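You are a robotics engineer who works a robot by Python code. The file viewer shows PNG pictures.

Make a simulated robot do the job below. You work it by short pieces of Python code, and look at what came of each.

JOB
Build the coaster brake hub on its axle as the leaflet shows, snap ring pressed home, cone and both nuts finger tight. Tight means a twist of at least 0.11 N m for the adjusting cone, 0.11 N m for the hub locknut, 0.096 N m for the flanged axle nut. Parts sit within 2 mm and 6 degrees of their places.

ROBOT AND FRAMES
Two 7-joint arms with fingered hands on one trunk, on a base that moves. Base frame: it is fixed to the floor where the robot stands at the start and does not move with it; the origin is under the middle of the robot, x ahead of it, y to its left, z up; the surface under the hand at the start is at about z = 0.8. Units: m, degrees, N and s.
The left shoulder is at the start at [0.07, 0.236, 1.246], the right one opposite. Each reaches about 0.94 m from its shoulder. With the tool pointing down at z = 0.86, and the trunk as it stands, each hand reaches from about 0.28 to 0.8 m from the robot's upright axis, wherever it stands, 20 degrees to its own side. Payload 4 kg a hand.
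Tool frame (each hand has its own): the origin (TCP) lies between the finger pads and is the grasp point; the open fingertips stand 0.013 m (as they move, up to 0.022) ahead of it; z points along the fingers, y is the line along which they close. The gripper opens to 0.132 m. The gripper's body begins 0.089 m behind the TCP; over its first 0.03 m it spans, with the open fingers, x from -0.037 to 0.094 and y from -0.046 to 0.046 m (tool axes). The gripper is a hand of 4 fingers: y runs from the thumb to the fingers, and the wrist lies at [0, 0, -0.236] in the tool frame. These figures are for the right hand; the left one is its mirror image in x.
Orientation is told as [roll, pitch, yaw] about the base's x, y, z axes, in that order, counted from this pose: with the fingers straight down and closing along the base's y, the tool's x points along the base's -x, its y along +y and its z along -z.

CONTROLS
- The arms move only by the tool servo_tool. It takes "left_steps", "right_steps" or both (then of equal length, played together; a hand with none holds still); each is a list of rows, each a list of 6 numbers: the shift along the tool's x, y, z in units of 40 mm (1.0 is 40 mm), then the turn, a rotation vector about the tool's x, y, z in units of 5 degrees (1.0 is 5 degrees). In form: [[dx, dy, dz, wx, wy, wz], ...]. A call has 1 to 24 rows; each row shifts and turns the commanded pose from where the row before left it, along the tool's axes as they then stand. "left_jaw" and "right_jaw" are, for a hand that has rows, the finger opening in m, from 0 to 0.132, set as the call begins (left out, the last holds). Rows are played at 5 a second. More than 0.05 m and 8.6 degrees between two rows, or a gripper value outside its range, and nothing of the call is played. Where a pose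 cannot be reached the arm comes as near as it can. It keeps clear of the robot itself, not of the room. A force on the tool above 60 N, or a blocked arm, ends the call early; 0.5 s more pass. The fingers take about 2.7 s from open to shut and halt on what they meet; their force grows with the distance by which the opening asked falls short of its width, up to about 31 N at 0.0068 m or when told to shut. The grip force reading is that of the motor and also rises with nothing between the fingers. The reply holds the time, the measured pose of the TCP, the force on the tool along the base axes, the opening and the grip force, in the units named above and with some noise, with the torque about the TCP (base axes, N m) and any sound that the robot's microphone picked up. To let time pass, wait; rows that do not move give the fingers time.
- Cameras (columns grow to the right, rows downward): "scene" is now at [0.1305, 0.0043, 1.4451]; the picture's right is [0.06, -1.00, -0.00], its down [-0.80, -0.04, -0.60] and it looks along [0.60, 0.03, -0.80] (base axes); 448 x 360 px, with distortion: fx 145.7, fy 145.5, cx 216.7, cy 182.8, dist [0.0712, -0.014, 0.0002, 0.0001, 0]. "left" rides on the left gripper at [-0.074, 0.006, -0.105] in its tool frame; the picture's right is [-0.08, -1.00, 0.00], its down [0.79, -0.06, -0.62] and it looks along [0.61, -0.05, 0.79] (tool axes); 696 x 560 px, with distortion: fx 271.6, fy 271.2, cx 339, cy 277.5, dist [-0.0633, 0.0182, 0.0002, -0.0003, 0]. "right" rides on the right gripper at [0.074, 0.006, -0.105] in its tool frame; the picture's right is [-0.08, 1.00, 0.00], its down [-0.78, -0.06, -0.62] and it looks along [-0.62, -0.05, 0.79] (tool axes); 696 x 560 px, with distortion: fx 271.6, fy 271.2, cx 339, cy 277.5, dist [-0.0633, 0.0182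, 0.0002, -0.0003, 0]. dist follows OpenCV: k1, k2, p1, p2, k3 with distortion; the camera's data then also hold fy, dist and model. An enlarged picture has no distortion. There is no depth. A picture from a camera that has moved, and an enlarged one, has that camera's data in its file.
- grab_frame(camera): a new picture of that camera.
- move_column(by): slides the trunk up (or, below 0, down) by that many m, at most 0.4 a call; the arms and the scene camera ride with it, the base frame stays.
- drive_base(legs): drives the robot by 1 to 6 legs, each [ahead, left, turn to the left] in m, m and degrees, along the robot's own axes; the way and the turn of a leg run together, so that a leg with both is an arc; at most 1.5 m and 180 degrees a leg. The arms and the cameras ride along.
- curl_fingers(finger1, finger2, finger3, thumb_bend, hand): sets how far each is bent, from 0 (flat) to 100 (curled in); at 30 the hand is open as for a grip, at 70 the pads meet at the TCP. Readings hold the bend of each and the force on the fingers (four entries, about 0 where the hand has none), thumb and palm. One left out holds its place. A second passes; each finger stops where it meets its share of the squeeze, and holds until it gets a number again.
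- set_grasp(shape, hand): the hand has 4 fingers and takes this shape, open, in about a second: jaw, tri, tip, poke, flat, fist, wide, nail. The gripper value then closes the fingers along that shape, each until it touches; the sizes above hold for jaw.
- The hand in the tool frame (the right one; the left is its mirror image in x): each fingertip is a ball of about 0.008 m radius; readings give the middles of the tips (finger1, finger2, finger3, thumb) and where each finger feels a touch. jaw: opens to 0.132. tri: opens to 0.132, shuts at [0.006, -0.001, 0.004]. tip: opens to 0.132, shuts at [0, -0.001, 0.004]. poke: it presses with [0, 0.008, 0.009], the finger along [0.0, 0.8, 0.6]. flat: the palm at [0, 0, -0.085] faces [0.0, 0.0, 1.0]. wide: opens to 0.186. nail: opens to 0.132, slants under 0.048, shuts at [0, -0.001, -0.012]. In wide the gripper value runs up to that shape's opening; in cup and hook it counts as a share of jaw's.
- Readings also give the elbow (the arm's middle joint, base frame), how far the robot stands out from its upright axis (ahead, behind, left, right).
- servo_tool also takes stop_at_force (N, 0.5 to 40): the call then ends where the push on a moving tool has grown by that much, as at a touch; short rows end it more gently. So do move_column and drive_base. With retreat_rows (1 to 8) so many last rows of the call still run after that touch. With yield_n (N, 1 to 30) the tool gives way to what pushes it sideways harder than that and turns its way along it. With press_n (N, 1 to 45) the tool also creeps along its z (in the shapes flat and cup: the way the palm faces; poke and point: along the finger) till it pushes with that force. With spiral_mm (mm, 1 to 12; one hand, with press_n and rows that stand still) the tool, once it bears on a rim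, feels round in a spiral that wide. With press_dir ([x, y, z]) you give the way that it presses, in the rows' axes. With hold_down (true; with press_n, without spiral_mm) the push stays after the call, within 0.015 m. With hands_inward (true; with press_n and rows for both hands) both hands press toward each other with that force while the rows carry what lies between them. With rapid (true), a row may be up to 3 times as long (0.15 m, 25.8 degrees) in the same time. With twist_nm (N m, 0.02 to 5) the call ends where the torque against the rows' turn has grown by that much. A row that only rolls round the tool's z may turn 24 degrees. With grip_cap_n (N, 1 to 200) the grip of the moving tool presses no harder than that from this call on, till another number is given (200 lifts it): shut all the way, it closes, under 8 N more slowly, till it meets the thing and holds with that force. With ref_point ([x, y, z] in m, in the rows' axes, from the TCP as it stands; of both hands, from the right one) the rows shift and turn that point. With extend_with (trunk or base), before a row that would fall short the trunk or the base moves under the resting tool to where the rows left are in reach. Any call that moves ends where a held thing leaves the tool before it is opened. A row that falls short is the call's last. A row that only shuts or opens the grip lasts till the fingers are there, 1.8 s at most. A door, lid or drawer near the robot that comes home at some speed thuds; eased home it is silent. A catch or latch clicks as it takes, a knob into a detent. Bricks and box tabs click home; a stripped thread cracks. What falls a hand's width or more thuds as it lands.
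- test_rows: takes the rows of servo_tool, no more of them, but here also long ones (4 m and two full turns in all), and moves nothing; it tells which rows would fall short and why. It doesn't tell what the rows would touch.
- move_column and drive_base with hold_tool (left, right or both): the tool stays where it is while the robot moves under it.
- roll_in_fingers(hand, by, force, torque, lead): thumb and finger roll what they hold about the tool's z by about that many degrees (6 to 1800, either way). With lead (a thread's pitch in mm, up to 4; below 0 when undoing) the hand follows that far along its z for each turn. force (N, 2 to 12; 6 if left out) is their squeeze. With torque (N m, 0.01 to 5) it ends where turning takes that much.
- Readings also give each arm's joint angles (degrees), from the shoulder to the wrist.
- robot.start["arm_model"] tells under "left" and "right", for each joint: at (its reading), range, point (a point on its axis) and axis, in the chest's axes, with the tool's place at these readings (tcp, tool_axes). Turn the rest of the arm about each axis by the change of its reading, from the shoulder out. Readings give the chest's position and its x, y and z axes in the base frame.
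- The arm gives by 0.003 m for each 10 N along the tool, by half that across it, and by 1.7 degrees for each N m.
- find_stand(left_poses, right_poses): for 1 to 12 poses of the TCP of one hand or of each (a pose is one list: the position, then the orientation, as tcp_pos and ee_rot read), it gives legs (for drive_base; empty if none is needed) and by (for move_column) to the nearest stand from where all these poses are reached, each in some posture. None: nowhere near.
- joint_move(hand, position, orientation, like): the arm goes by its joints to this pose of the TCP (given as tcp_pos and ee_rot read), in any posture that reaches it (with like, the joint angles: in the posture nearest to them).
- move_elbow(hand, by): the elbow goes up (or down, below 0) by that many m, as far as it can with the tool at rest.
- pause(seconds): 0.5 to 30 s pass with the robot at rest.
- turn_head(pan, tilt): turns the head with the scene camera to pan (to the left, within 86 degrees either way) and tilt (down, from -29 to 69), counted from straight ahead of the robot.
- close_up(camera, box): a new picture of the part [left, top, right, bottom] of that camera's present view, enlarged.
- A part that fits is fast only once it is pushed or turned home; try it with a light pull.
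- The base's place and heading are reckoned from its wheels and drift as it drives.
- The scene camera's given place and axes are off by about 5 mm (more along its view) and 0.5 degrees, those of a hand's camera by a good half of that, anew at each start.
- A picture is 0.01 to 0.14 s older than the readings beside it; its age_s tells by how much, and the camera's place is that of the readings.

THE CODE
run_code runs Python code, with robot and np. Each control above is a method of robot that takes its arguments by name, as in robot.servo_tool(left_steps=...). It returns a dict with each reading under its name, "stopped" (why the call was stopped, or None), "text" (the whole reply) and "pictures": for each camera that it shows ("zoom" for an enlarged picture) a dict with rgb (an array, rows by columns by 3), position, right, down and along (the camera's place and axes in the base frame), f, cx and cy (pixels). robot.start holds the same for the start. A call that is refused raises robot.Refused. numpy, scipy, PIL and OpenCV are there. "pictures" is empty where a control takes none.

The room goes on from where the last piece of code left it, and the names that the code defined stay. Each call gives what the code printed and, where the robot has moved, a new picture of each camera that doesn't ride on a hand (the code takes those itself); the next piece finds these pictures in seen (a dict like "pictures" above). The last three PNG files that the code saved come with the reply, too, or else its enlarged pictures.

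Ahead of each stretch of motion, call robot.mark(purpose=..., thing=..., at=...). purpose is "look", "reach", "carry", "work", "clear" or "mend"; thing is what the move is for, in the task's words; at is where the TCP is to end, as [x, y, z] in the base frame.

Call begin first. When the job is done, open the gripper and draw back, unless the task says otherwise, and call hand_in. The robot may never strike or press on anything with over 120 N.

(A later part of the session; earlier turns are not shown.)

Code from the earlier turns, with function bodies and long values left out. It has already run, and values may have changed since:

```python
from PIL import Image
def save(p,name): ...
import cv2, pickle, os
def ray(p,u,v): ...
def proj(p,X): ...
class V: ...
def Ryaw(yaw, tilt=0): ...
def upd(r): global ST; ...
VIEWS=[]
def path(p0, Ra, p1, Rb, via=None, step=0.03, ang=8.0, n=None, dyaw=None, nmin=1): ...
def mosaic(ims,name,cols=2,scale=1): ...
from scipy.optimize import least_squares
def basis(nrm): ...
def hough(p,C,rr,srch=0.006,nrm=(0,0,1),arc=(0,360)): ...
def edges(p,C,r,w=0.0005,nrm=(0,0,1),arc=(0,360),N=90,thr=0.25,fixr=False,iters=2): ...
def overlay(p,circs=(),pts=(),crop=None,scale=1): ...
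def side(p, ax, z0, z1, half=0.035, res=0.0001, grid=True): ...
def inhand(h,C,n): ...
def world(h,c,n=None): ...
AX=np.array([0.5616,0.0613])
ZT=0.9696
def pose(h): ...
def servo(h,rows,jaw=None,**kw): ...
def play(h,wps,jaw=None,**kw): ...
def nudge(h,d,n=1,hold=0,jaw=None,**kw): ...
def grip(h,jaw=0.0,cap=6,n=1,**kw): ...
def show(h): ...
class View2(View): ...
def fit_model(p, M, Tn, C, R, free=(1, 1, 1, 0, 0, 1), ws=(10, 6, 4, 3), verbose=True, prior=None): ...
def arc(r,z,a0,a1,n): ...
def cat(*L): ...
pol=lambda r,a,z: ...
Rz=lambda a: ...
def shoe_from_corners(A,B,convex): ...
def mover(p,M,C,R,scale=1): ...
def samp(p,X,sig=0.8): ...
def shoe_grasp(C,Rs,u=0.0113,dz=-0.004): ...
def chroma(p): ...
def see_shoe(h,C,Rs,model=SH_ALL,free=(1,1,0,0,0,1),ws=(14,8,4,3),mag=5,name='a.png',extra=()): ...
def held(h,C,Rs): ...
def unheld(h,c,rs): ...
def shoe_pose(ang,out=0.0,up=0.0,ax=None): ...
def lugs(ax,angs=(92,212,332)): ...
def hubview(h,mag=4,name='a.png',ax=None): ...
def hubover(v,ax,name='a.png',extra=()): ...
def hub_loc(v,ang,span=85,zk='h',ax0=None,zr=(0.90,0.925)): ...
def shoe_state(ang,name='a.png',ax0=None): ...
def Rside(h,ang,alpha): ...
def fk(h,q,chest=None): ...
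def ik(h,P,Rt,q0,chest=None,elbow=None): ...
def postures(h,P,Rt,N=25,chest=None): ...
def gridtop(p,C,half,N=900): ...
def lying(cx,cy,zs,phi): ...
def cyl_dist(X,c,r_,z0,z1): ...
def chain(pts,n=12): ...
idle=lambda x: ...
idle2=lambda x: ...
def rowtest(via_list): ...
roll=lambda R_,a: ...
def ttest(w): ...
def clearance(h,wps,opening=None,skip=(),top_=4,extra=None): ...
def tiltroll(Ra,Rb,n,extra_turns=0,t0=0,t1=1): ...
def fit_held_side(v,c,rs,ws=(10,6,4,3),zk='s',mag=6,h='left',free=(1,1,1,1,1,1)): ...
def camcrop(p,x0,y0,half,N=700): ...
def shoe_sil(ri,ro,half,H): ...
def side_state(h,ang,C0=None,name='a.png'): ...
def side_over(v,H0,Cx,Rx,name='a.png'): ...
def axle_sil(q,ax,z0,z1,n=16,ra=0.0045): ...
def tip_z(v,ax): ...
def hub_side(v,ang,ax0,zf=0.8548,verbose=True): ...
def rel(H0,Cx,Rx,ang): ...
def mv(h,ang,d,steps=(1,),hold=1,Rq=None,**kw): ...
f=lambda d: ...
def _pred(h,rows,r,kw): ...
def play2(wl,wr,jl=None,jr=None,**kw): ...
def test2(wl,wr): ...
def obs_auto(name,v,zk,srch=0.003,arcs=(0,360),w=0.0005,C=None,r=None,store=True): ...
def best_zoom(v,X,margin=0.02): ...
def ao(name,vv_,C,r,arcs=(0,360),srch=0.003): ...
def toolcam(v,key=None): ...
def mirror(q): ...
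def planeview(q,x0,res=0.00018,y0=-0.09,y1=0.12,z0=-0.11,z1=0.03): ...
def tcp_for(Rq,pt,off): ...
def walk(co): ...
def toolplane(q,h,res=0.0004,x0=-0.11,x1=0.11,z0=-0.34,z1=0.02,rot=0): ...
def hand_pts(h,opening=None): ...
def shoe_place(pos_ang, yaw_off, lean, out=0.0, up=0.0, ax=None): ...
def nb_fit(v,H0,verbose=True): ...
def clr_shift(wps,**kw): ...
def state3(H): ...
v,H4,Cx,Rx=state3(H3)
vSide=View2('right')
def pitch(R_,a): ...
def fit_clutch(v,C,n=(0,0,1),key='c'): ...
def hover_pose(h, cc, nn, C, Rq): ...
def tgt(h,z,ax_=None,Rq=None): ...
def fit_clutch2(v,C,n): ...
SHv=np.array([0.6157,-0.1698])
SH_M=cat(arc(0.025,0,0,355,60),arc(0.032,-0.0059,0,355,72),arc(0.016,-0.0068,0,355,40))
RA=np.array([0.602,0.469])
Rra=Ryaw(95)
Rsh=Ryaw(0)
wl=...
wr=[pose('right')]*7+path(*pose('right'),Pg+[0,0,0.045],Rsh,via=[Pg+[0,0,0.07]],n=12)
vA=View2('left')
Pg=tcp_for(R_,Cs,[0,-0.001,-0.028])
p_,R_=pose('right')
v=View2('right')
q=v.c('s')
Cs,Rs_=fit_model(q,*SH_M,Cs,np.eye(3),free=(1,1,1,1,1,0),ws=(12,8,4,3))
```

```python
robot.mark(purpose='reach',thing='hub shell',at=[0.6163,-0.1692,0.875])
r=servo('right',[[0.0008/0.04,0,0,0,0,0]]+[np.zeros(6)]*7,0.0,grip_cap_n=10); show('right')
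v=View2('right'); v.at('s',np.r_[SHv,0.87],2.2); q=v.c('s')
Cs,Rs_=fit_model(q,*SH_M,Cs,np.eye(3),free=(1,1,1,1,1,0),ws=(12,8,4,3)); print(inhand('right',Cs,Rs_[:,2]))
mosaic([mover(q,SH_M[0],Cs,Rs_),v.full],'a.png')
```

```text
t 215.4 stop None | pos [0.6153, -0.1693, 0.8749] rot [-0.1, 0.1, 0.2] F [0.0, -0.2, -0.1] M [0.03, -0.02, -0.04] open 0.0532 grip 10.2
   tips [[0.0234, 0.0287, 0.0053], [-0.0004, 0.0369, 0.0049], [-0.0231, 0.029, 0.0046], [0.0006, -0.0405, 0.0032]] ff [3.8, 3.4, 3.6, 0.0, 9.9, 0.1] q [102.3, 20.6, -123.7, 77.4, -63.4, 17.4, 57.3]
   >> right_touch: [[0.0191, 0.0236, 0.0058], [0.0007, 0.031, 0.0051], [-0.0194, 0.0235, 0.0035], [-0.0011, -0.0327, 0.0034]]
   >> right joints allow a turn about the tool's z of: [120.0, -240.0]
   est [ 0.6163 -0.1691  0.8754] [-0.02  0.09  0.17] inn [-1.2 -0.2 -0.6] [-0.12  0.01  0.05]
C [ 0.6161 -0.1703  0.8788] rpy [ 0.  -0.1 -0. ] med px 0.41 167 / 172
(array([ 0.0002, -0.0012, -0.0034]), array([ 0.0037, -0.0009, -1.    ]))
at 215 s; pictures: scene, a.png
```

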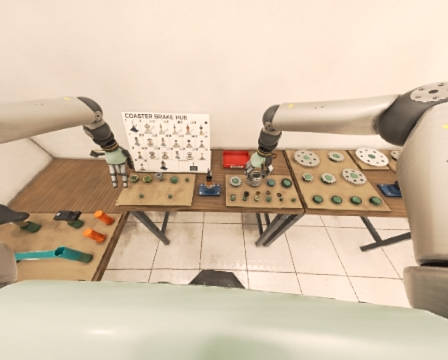

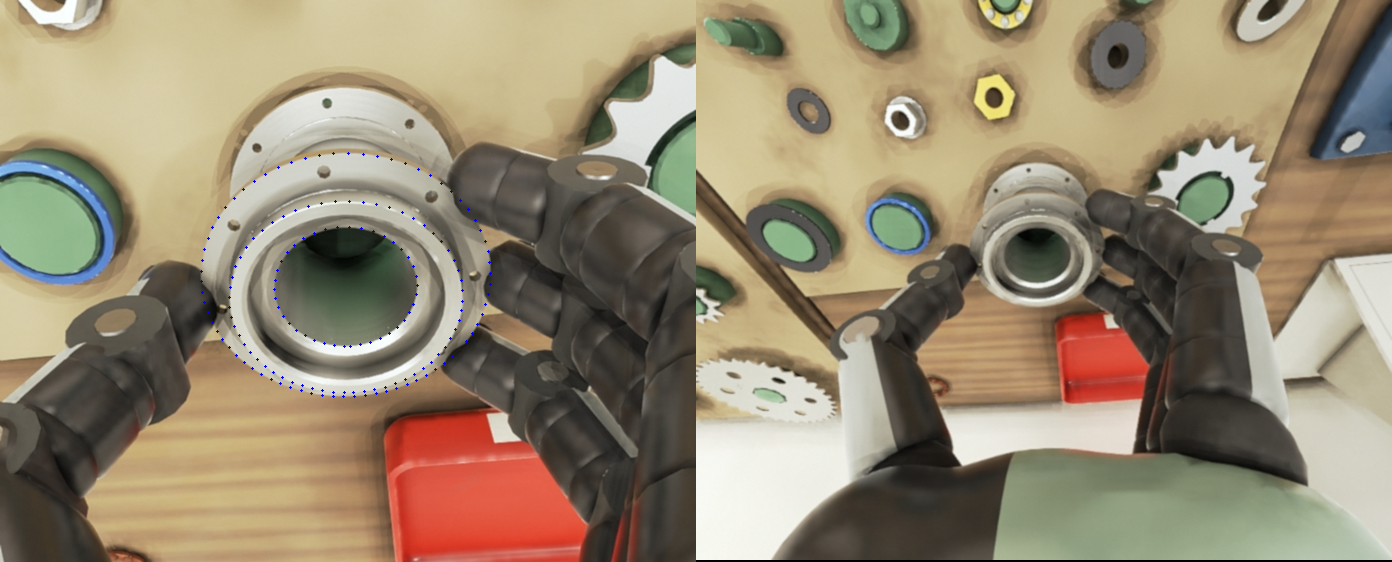

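```python
robot.mark(purpose='carry',thing='hub shell',at=[0.5616,0.0623,0.913])
p_,R_=pose('right')
r=play('right',[(p_+[0,0,z],R_) for z in (0.003,0.010,0.020,0.034,0.050)]); show('right')
cs,ns=np.array([0.0002,-0.0012,-0.0034]),np.array([0,0,-1.])
def fit_shell(h,cs,ns,mag=2.2):
    v=View2(h); C,n=world(h,cs,ns); v.at('s',C+[0,0,-0.01],mag); q=v.c('s'); a,b,n=basis(n)
    Cs,Rs_=fit_model(q,*SH_M,C,np.stack([a,np.cross(n,a),n],1),free=(1,1,1,1,1,0),ws=(10,6,4,3)); cs,ns=inhand(h,Cs,Rs_[:,2]); print('in hand',cs*1000,ns)
    return v,cs,ns,mover(q,SH_M[0],Cs,Rs_)
v,cs,ns,im=fit_shell('right',cs,ns); mosaic([im,v.full],'a.png')
```

```text
t 216.9 stop None | pos [0.6155, -0.1685, 0.9254] rot [0.0, 0.1, 0.2] F [-0.5, 0.7, -2.9] M [0.01, 0.02, -0.04] open 0.0532 grip 10.3
   tips [[0.0234, 0.0287, 0.0053], [-0.0004, 0.0369, 0.0049], [-0.0231, 0.029, 0.0046], [0.0006, -0.0405, 0.0032]] ff [3.6, 3.4, 3.7, 0.0, 9.8, 0.1] q [107.0, 21.8, -121.6, 79.6, -67.7, 19.9, 57.2]
   >> right_touch: [[0.0192, 0.0233, 0.0051], [0.0011, 0.0318, 0.005], [-0.0195, 0.0231, 0.0049], [-0.0009, -0.0329, 0.0036]]
   >> right joints allow a turn about the tool's z of: [120.0, -240.0]
   est [ 0.6161 -0.169   0.9254] [-0.    0.11  0.17] inn [-0.8  0.7 -0. ] [ 0.   -0.01  0.04]
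C [ 0.6159 -0.17    0.9282] rpy [-0.2 -0.2  0. ] med px 0.42 164 / 172
in hand [ 0.074  -1.1589 -2.6325] [ 0.0051  0.0043 -1.    ]
at 217 s; pictures: scene, a.png
```

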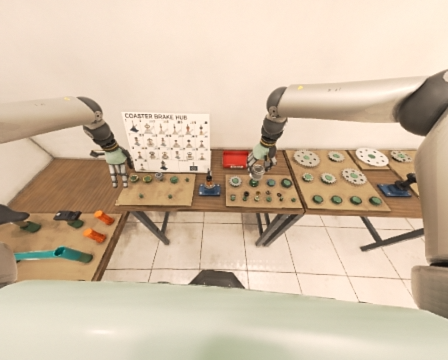

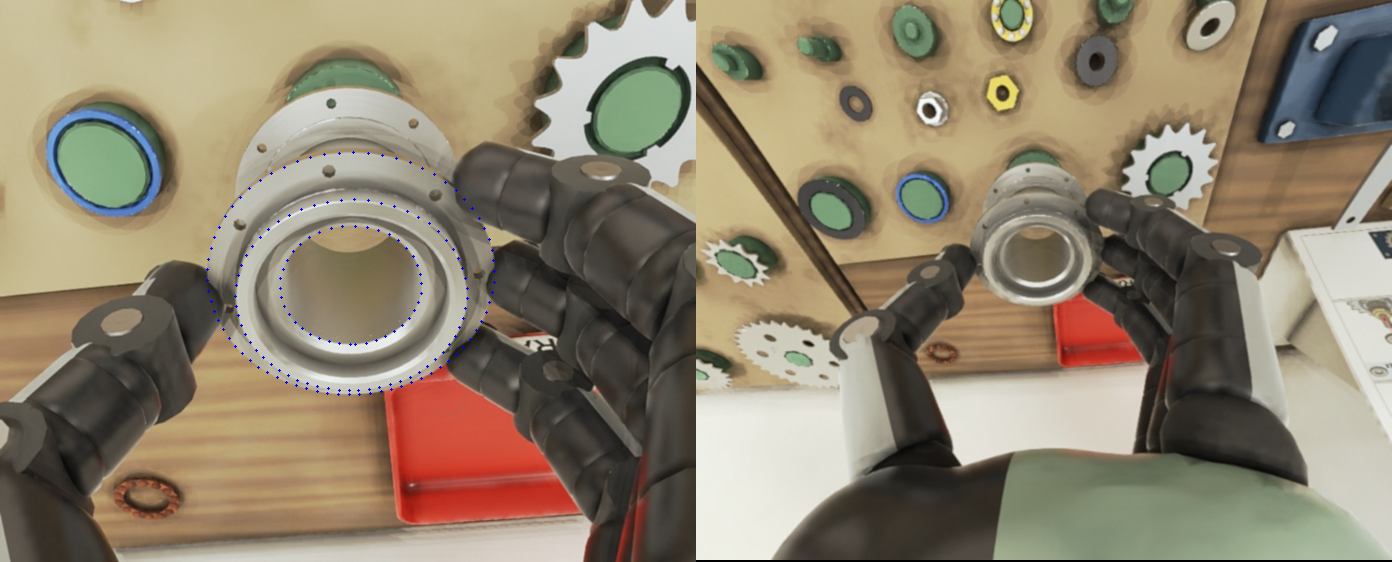

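```python
p_,R_=pose('right'); AXr=np.array([0.5616,0.0618])
Ph,Rh=hover_pose('right',cs,ns,np.r_[AXr,1.034],R_)
w=path(p_,R_,Ph,Rh,via=[[0.607,-0.13,1.0],[0.58,-0.02,1.05],Ph+[0,-0.004,0.018]],n=14)
print([ (k[0].round(3).tolist()) for k in w[-6:]])
r=play('right',w,grip_cap_n=15); show('right')
v,cs,ns,im=fit_shell('right',cs,ns); v.at('h',np.r_[AX,0.87],4); 
ax_=hub_loc(v,180,span=70,zr=(0.915,0.935)); 
mosaic([im,overlay(v.c('h'),[(np.r_[ax_,0.854],0.025),(np.r_[ax_,0.9088],0.015)])],'a.png')
```

```text
[[0.581, -0.024, 1.045], [0.576, -0.001, 1.048], [0.571, 0.02, 1.05], [0.566, 0.04, 1.048], [0.563, 0.056, 1.044], [0.562, 0.063, 1.031]]
t 220.7 stop None | pos [0.5622, 0.0637, 1.0304] rot [0.0, 0.1, 0.2] F [-0.5, 0.3, -3.7] M [0.03, 0.0, -0.02] open 0.0525 grip 15.3
   tips [[0.0232, 0.0276, 0.0048], [0.0004, 0.0364, 0.0048], [-0.0234, 0.0284, 0.0048], [0.0006, -0.0405, 0.0032]] ff [4.7, 4.8, 5.3, 0.0, 13.8, 0.1] q [117.3, -5.7, -115.7, 72.1, -71.0, 34.3, 77.4]
   >> right_touch: [[0.0193, 0.0241, 0.0053], [0.0018, 0.0302, 0.005], [-0.0198, 0.0234, 0.0048], [-0.0008, -0.0333, 0.0027]]
   >> right joints allow a turn about the tool's z of: [100.0, -280.0]
   est [0.562  0.0635 1.0307] [0.08 0.16 0.19] inn [ 0.5  0.7 -1. ] [-0.24 -0.19  0.02]
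C [0.5622 0.0619 1.0339] rpy [-0.4  0.1  0. ] med px 0.47 158 / 172
in hand [-0.0865 -1.3472 -2.6105] [ 0.0013  0.008  -1.    ]
C [0.5607 0.0618 0.854 ] rpy [0. 0. 0.] med px 0.26 50 / 90
at 221 s; pictures: scene, a.png
```

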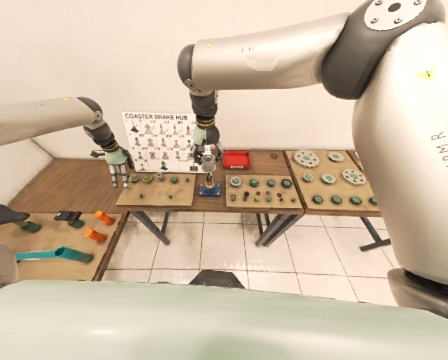

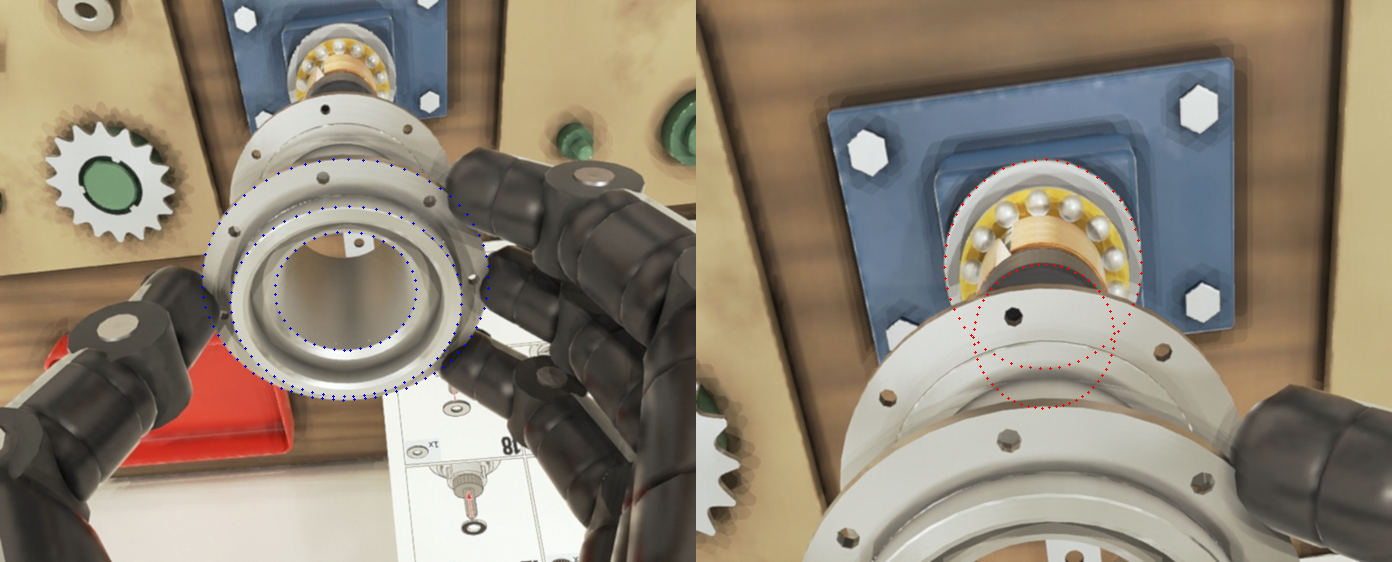

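```python
Pq,Rq=hover_pose('right',cs,ns,np.r_[0.5611,0.0618,0.978],pose('right')[1])
w=[(Pq+[0,0,z],Rq) for z in (0.045,0.028,0.012,0.003,0)]
r=play('right',w+[w[-1]]); show('right')
v,cs,ns,im=fit_shell('right',cs,ns); v.at('t',np.r_[AX,ZT],6); qt=v.c('t')
Ct,rt=hough(qt,np.r_[0.5611,0.0618,ZT],(0.0034,0.0036),srch=0.003); et=edges(qt,Ct,0.0035,w=0.0003); print('tip',et['C'],et['r'],et['n'])
print('shell top',world('right',cs,ns))
mosaic([im,overlay(qt,[(et['C'],et['r'])])],'a.png')
```

```text
t 222.1 stop None | pos [0.5613, 0.0626, 0.9736] rot [0.5, 0.2, 0.3] F [0.1, -0.2, -4.0] M [0.0, 0.0, -0.01] open 0.0525 grip 14.4
   tips [[0.0232, 0.0276, 0.0048], [0.0004, 0.0364, 0.0048], [-0.0234, 0.0284, 0.0048], [0.0006, -0.0405, 0.0032]] ff [4.8, 4.8, 5.6, 0.0, 13.8, 0.1] q [112.0, -5.2, -117.5, 74.0, -66.6, 29.1, 79.9]
   >> right_touch: [[0.0189, 0.0249, 0.0045], [0.0018, 0.0296, 0.0055], [-0.0196, 0.0233, 0.0054], [-0.0004, -0.033, 0.0028]]
   >> right joints allow a turn about the tool's z of: [100.0, -270.0]
   est [0.5611 0.063  0.9748] [0.48 0.12 0.24] inn [ 0.3 -0.6 -1.8] [0.04 0.13 0.11]
C [0.5612 0.0618 0.9775] rpy [-0.   0.2  0. ] med px 0.46 152 / 172
in hand [-0.0216 -1.3408 -2.7275] [-0.0011  0.0086 -1.    ]
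tip [0.5616 0.0626 0.9696] 0.003547221389159836 59
shell top (array([0.5612, 0.0618, 0.9775]), array([0.0029, 0.0002, 1.    ]))
at 222 s; pictures: scene, a.png
```

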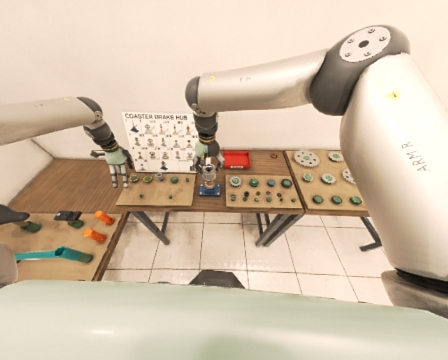

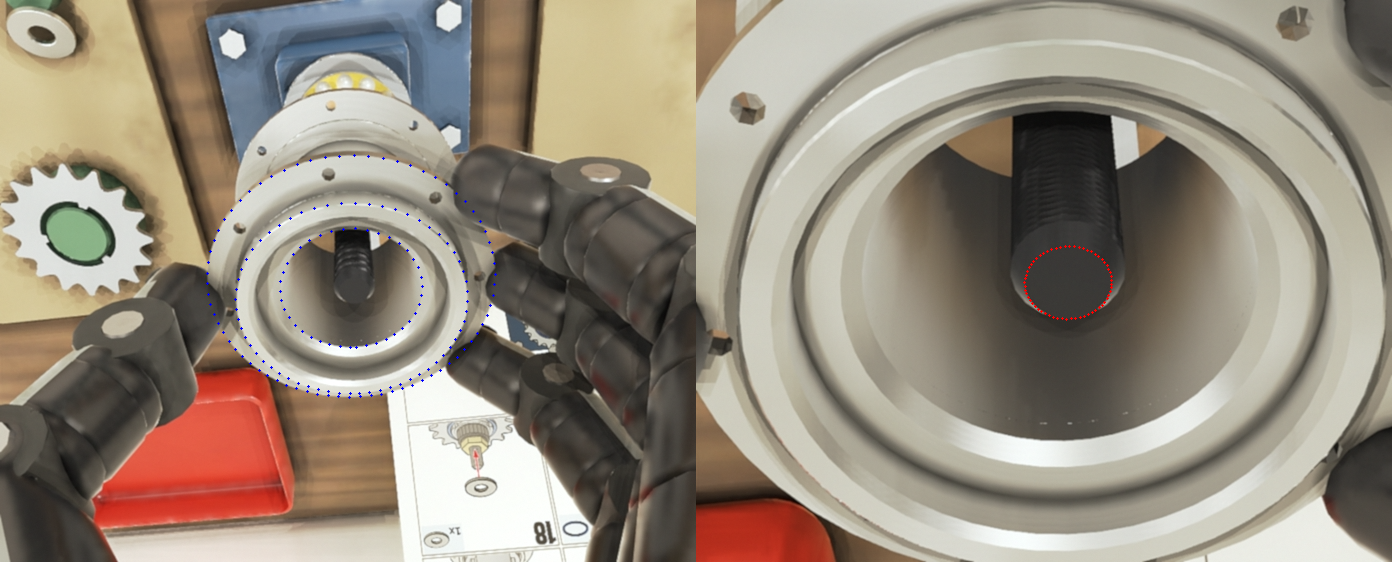

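```python
axl=np.array([0.5614,0.0626]); cc=cs
w=[tgt('right',z) for z in (0.972,0.966,0.960,0.954,0.949,0.945,0.941,0.935,0.929,0.925)]
r=play('right',w+[w[-1]]*2,stop_at_force=4); show('right')
v,cs,ns,im=fit_shell('right',cs,ns); v.at('t',np.r_[AX,ZT],6); qt=v.c('t')
Ct,rt=hough(qt,np.r_[axl,ZT],(0.0034,0.0036),srch=0.003); et=edges(qt,Ct,0.0035,w=0.0003); print('tip',et['C'],et['r'],et['n'])
print('shell top',world('right',cs,ns))
vs=View2('scene'); vs.at('h',np.r_[AX,0.88],6)
mosaic([im,cv2.resize(vs.z['h']['rgb'],None,fx=1.55,fy=1.55,interpolation=cv2.INTER_CUBIC)],'a.png')
```

```text
t 224.9 stop None | pos [0.5593, 0.0627, 0.9213] rot [0.5, 0.2, 0.3] F [-0.2, 0.1, -2.4] M [0.01, -0.01, 0.03] open 0.0525 grip 15.1
   tips [[0.0232, 0.0276, 0.0048], [0.0004, 0.0364, 0.0048], [-0.0234, 0.0284, 0.0048], [0.0006, -0.0405, 0.0032]] ff [4.8, 4.8, 5.5, 0.1, 13.7, 0.0] q [106.4, -5.9, -119.2, 73.0, -64.0, 24.4, 80.2]
   >> right_touch: [[0.0195, 0.0244, 0.0052], [0.0008, 0.0302, 0.0053], [-0.0196, 0.0227, 0.0045], [-0.0005, -0.0337, 0.0031]]
   >> right joints allow a turn about the tool's z of: [100.0, -270.0]
   est [0.5608 0.0636 0.922 ] [0.49 0.13 0.24] inn [-2.1 -1.3 -1. ] [0.01 0.1  0.09]
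C [0.5609 0.0621 0.9248] rpy [ 0.   0.1 -0. ] med px 0.47 147 / 172
in hand [-0.0659 -1.3487 -2.5813] [ 0.0008  0.0083 -1.    ]
tip [0.5626 0.0621 0.9696] 0.0035708260616982537 58
shell top (array([0.5609, 0.0621, 0.9248]), array([ 0.0013, -0.0006,  1.    ]))
at 225 s; pictures: scene, a.png
```

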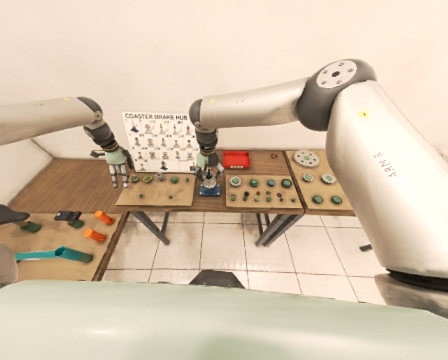

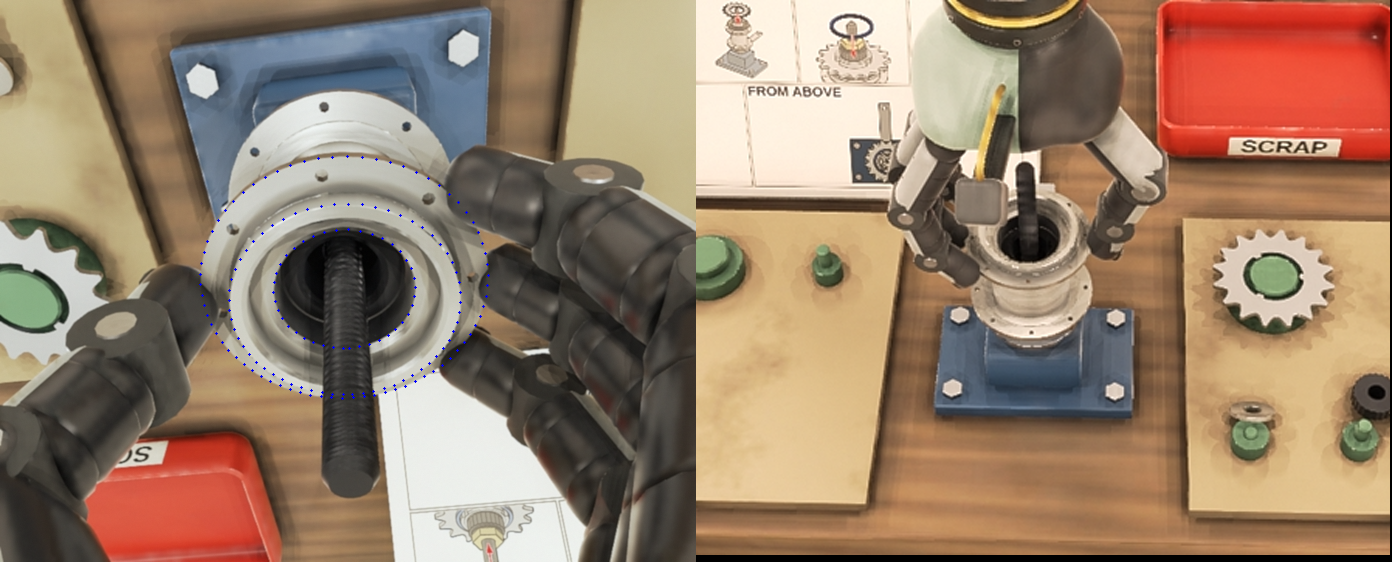

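```python
p_,R_=pose('right')
w=[(p_+[0.0006,0,-d],R_) for d in (0.002,0.004,0.006,0.008,0.010,0.012)]
r=play('right',w+[w[-1]]*2,stop_at_force=4.5); show('right')
v,cs,ns,im=fit_shell('right',cs,ns); v.at('t',np.r_[AX,ZT],6); qt=v.c('t')
Ct,rt=hough(qt,np.r_[axl,ZT],(0.0034,0.0036),srch=0.003); et=edges(qt,Ct,0.0035,w=0.0003); print('tip',et['C'],et['r'],et['n'])
print('shell top',world('right',cs,ns))
vs=View2('scene'); vs.at('h',np.r_[AX,0.88],6)
mosaic([im,cv2.resize(vs.z['h']['rgb'],None,fx=1.55,fy=1.55,interpolation=cv2.INTER_CUBIC)],'a.png')
```

```text
t 226.7 stop stopped in row 6 (right hand): the force on the tool changed by as much as was asked; the commanded pose now lies on the row's line, as far along as the tool got | pos [0.561, 0.0628, 0.9152] rot [0.5, 0.2, 0.3] F [0.3, -0.7, -1.8] M [0.01, 0.02, -0.01] open 0.0526 grip 14.8
   tips [[0.0232, 0.0276, 0.0048], [0.0001, 0.0358, 0.006], [-0.0234, 0.0284, 0.0048], [-0.0004, -0.0399, 0.0021]] ff [5.3, 5.0, 5.9, 0.1, 14.8, 0.0] q [105.7, -6.1, -119.5, 72.2, -63.8, 24.1, 79.8]
   >> right_touch: [[0.0195, 0.0234, 0.0057], [0.0009, 0.0296, 0.0052], [-0.02, 0.023, 0.0046], [-0.0006, -0.0326, 0.0031]]
   >> right joints allow a turn about the tool's z of: [100.0, -270.0]
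   >> stopped in row 6 (right hand): the force on the tool changed by as much as was asked; the commanded pose now lies on the row's line, as far along as the tool got
   est [0.5613 0.0632 0.9152] [0.5  0.19 0.29] inn [-0.4 -0.7  5. ] [-0.01  0.08  0.07]
C [0.5614 0.0622 0.918 ] rpy [-0.  -0.1 -0. ] med px 0.46 153 / 172
in hand [-0.0786 -1.2162 -2.92  ] [ 0.0041  0.0096 -0.9999]
tip [0.5605 0.0619 0.9696] 0.0034940125110511804 58
shell top (array([0.5614, 0.0622, 0.918 ]), array([-0.0013,  0.0005,  1.    ]))
at 227 s; pictures: scene, a.png
```

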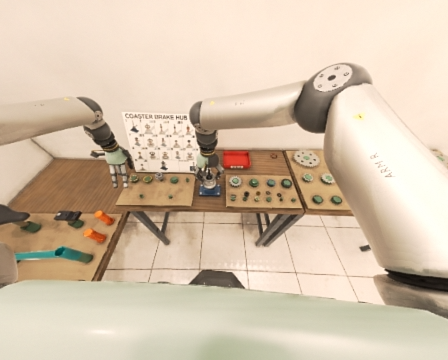

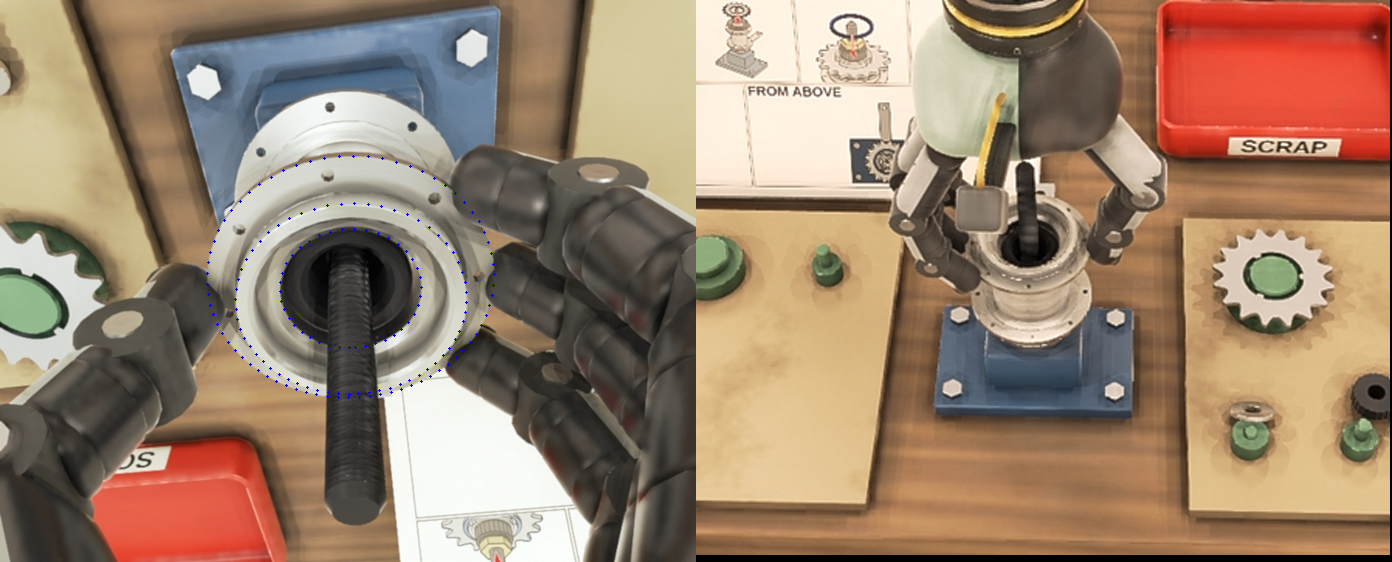

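```python
r=nudge('right',[0,0,-0.0009],1,hold=2); show('right')
robot.mark(purpose='clear',thing='hub shell',at=[0.53,-0.12,0.99])
r=servo('right',[np.zeros(6)],0.078); show('right')
v=View2('right'); v.at('s',np.r_[AX,0.907],2.2); q=v.c('s')
Cs,Rs_=fit_model(q,*SH_M,np.r_[0.5614,0.0622,0.917],np.eye(3),free=(1,1,1,1,1,0),ws=(10,6,4,3))
v.at('t',np.r_[AX,ZT],6); qt=v.c('t'); Ct,rt=hough(qt,np.r_[axl,ZT],(0.0034,0.0036),srch=0.003); et=edges(qt,Ct,0.0035,w=0.0003); print('tip',et['C'],et['r'],et['n'])
v.at('c',np.r_[AX,0.912],4.5)
Cc,Rc,M=fit_clutch2(v,np.r_[Cs[:2],0.9083],np.array([0,0,1.]))
mosaic([mover(q,SH_M[0],Cs,Rs_),mover(v.c('c'),M[0],Cc,Rc)],'a.png')
```

```text
t 227.3 stop None | pos [0.5619, 0.0625, 0.9148] rot [0.5, 0.2, 0.3] F [-0.5, 1.0, 0.4] M [-0.01, 0.01, -0.04] open 0.0528 grip 15.4
   tips [[0.0232, 0.0276, 0.0048], [0.0001, 0.0358, 0.006], [-0.0234, 0.0284, 0.0048], [-0.0004, -0.0399, 0.0021]] ff [5.8, 4.6, 6.3, 0.0, 14.5, 0.0] q [105.6, -6.1, -119.5, 72.2, -63.7, 24.1, 79.8]
   >> right_touch: [[0.0198, 0.0235, 0.0046], [0.0014, 0.0313, 0.0036], [-0.0201, 0.0232, 0.0045], [-0.001, -0.0325, 0.003]]
   >> right joints allow a turn about the tool's z of: [100.0, -270.0]
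   est [0.5614 0.0632 0.9144] [0.51 0.18 0.26] inn [ 0.6 -0.9  0.6] [-0.02  0.04  0.06]
t 228.7 stop None | pos [0.5622, 0.0629, 0.9145] rot [0.5, 0.2, 0.3] F [-0.3, 0.9, 0.3] M [0.02, 0.03, 0.01] open 0.0781 grip 0.0
   tips [[0.0226, 0.0475, 0.0052], [0.0001, 0.0475, 0.0062], [-0.0232, 0.0473, 0.0058], [-0.0002, -0.0506, 0.0025]] ff [0.0, 0.0, 0.0, 0.0, 0.0, 0.1] q [105.5, -6.1, -119.6, 72.1, -63.7, 24.0, 79.8]
   >> right joints allow a turn about the tool's z of: [100.0, -270.0]
   est [0.5616 0.0631 0.9144] [0.51 0.18 0.28] inn [ 0.8 -0.3  0.1] [-0.01  0.02  0.04]
C [0.5617 0.0623 0.9195] rpy [-0.1 -0.1  0. ] med px 0.43 162 / 172
tip [0.5629 0.0622 0.9696] 0.003592800602770982 61
C [0.5614 0.0619 0.9084] rpy [-0.1 -0.3  0. ] med px 0.03 142 / 150
at 229 s; pictures: scene, a.png
```

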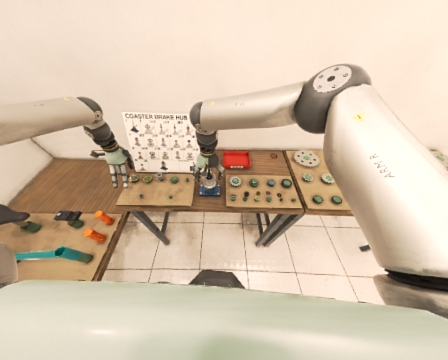

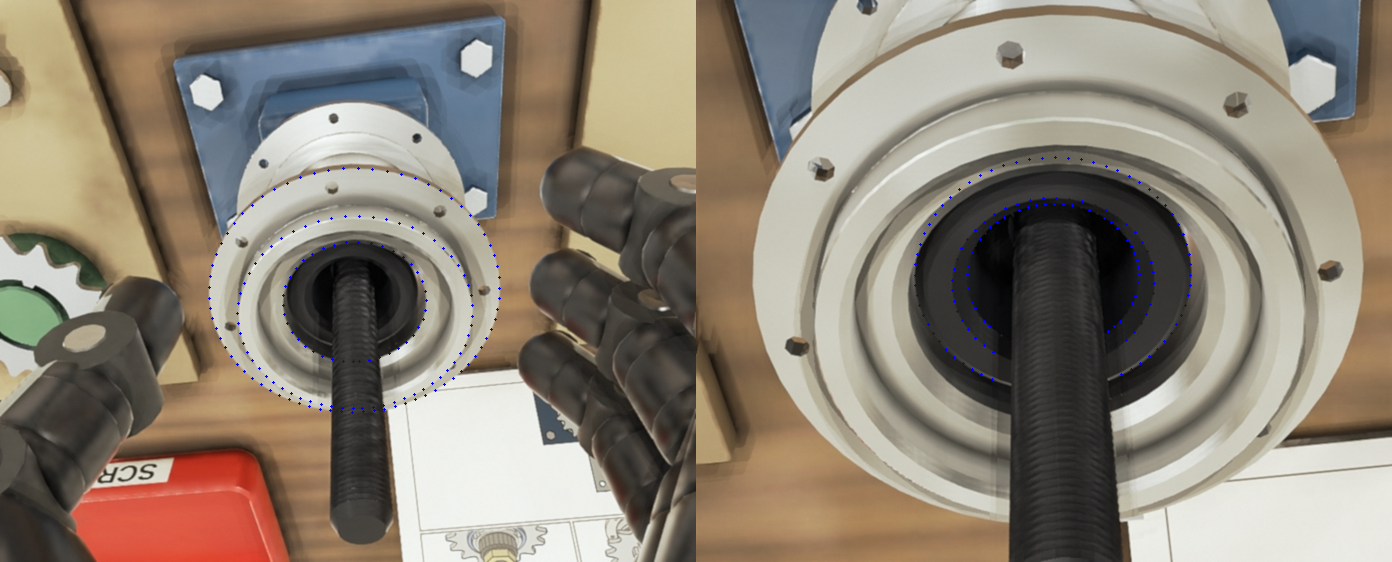

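```python
vl=View2('left'); vl.at('h',np.r_[AX,0.88],6); vs=View2('scene'); vs.at('h',np.r_[AX,0.88],6)
print(proj(vl.c(),np.r_[AX,0.88]))
mosaic([side(vl.c('h'),AX,0.83,0.93,half=0.05,res=0.00015),side(vs.c('h'),AX,0.80,0.93,half=0.05,res=0.00015)],'a.png')
save(vl.full,'b.png')
```

```text
[262.9585 495.6245]
at 229 s; pictures: a.png, b.png
```

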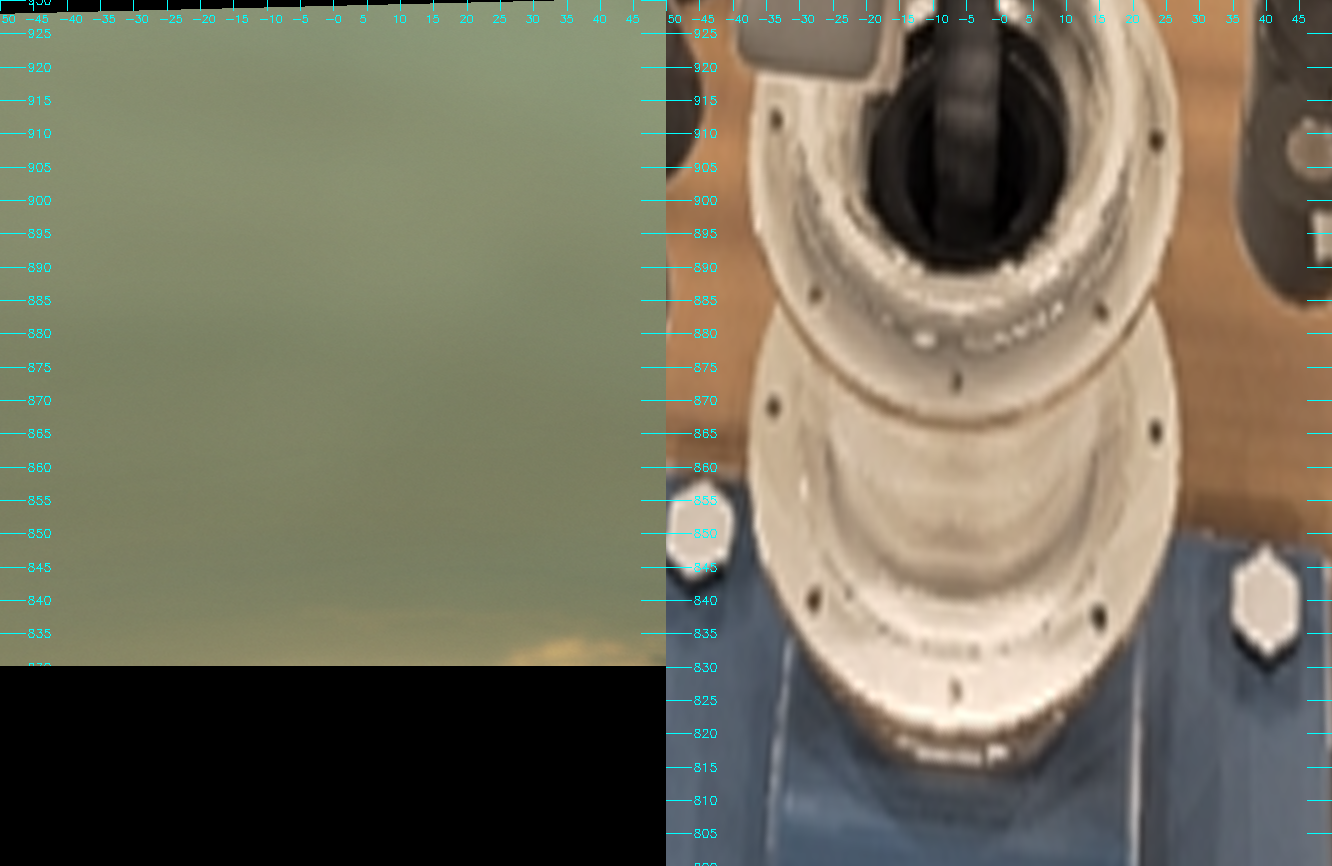

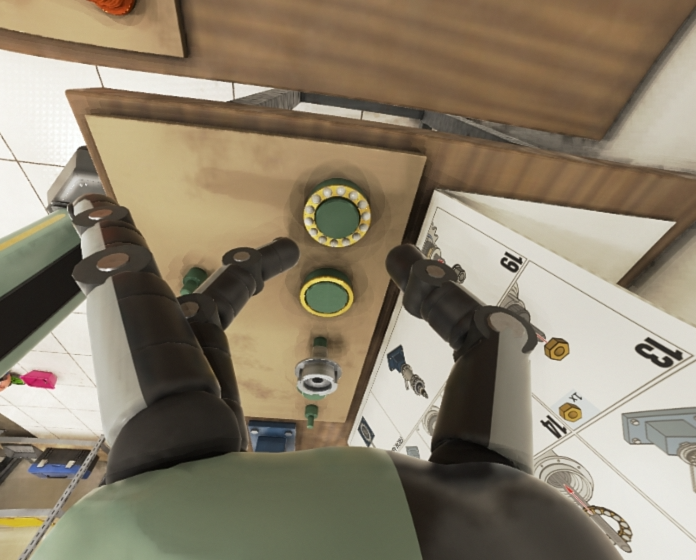

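```python
v.at('c6',np.r_[AX,0.915],5); q=v.c('c6')
def ring_z(q,C,r0,z0,arcs,w=0.0004):
    # circle coaxial with C: fit r and z
    best=None
    for it in range(3):
        e=edges(q,np.r_[C[:2],z0],r0,w=w,arc=arcs,iters=1,N=180); D=np.array([ray(q,u,v_)[1] for u,v_ in e['uv']]); o=q['position']
        f=lambda x:(np.linalg.norm((o+D*((x[1]/1000-o[2])/D[:,2])[:,None])[:,:2]-C[:2],axis=1)*1000-x[0])
        s=least_squares(f,[r0*1000,z0*1000],loss='cauchy',f_scale=0.05); r0,z0=s.x/1000; w=max(w*0.6,0.00025)
    return r0,z0,np.median(abs(s.fun)),len(D)
circs=[]
for nm,r0,dz,arcs in [('rim',0.025,0,[(20,340)]),('chamtop',0.0177,-0.0051,[(-110,-15),(15,110)]),('bore',0.016,-0.0068,[(-110,-15),(15,110)]),('wall foot',0.0215,-0.005,[(-80,-15),(15,80)]),('wall top',0.0215,-0.0008,[(15,345)]),('rim in',0.0223,0,[(15,345)])]:
    r1,z1,m,n=ring_z(q,Cs,r0,Cs[2]+dz,arcs); print(nm,round(r1*1000,2),round((z1-Cs[2])*1000,2),round(m,3),n); circs.append((np.r_[Cs[:2],z1],r1))
Image.fromarray(overlay(q,circs,scale=2)).save('a.png')
qs=vSide.c(); print(list(vSide.z), [ (k.id,list(k.z)) for k in VIEWS[-30:] if k.cam=='right'] if isinstance(VIEWS,list) else type(VIEWS))
```

```text
rim 24.96 0.25 0.032 124
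chamtop 17.58 -5.05 0.036 89
bore 15.96 -6.68 0.021 90
wall foot 21.01 -3.55 0.037 42
wall top 21.35 -0.53 0.031 120
rim in 22.34 0.49 0.033 150
['clutch', 'driver', 'ret'] [(89, ['s', 't']), (90, ['s', 't']), (91, ['clutch', 'driver', 'ret']), (92, ['s']), (103, ['s', 's5']), (104, ['s']), (106, ['s']), (107, ['s']), (108, ['s']), (109, ['s']), (110, ['s', 'h']), (111, ['s', 't']), (112, ['s', 't']), (114, ['s', 't']), (116, ['s', 't', 'c', 'c6'])]
at 229 s; pictures: a.png
```

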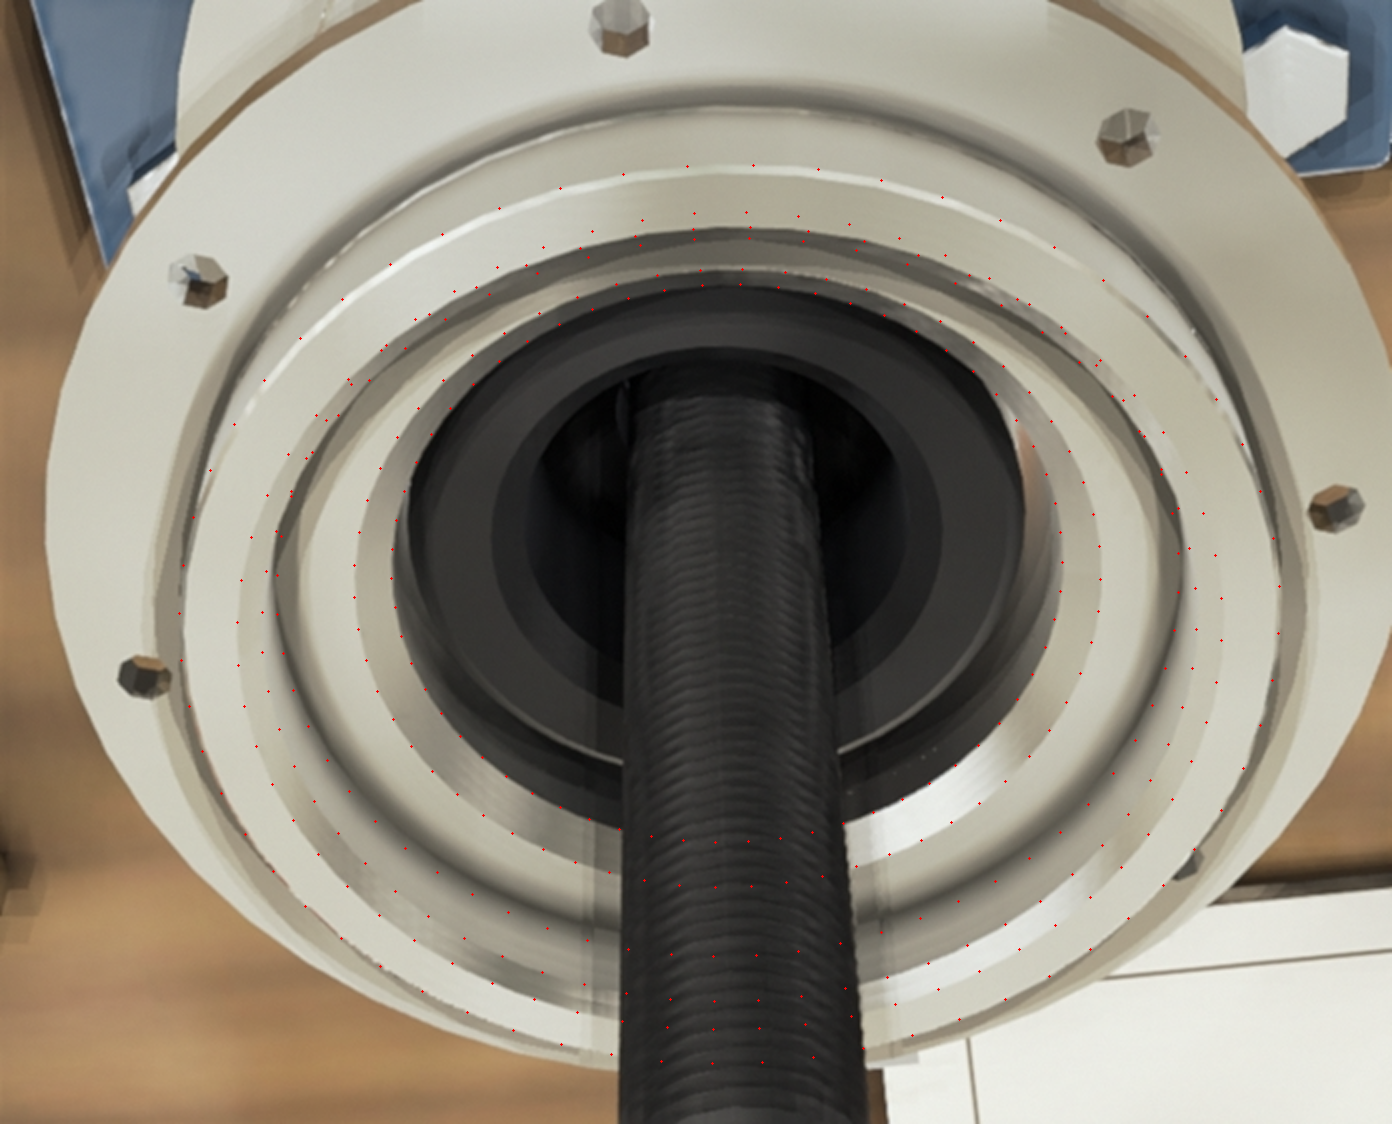

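```python
v90=[k for k in VIEWS if k.id==90][0]; q=v90.c('s'); print(H4)
r1,z1,m,n=ring_z(q,H4,0.025,0.8548+H4[2],[(227,317)]); print('flange',r1,z1-H4[2],m,n)
# cage edges with fixed radius
for dz in np.arange(0.8575,0.8645,0.0005):
    pass
ims=[overlay(q,[(H4+[0,0,z],0.021) for z in (0.860,0.862,0.864)],scale=2)[560:1120]]
# balls: pick by hand
for (u,v_) in [(574,776),(704,757),(457,745),(809,700)]:
    o,d=ray(q,(u+.5)/1.8-.5,(v_+.5)/1.8-.5)
    ts=np.linspace(0.1,0.18,8001); X=o+ts[:,None]*d; rr=np.linalg.norm(X[:,:2]-H4[:2],axis=1); i=np.argmin(abs(rr-0.0178)+ (X[:,1]>H4[1])); print(X[i]-H4*[0,0,1],'ball r',46/1.8/q['f']*ts[i]*1000)
mosaic(ims,'a.png',cols=1)
q=vA.c('r'); Ch,rh=hough(q,np.r_[RA,0.824],(0.0206,0.0214),srch=0.004); e=edges(q,Ch,rh,w=0.0004); print(e['C'],e['r'])
Image.fromarray(gridtop(q,e['C']-[0,0,0.001],0.025,N=800)).save('b.png')
```

```text
[0.561  0.0622 0.0005]
flange 0.024881524262077685 0.8545998051916519 0.023514297322988043 38
[0.5576 0.0447 0.8634] ball r 2.8170729465401867
[0.5655 0.045  0.8634] ball r 2.8193984851827336
[0.5506 0.0478 0.864 ] ball r 2.857875579086697
[0.5725 0.0486 0.8634] ball r 2.877748363850283
[0.6002 0.4684 0.824 ] 0.020909484323420994
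at 229 s; pictures: a.png, b.png
```

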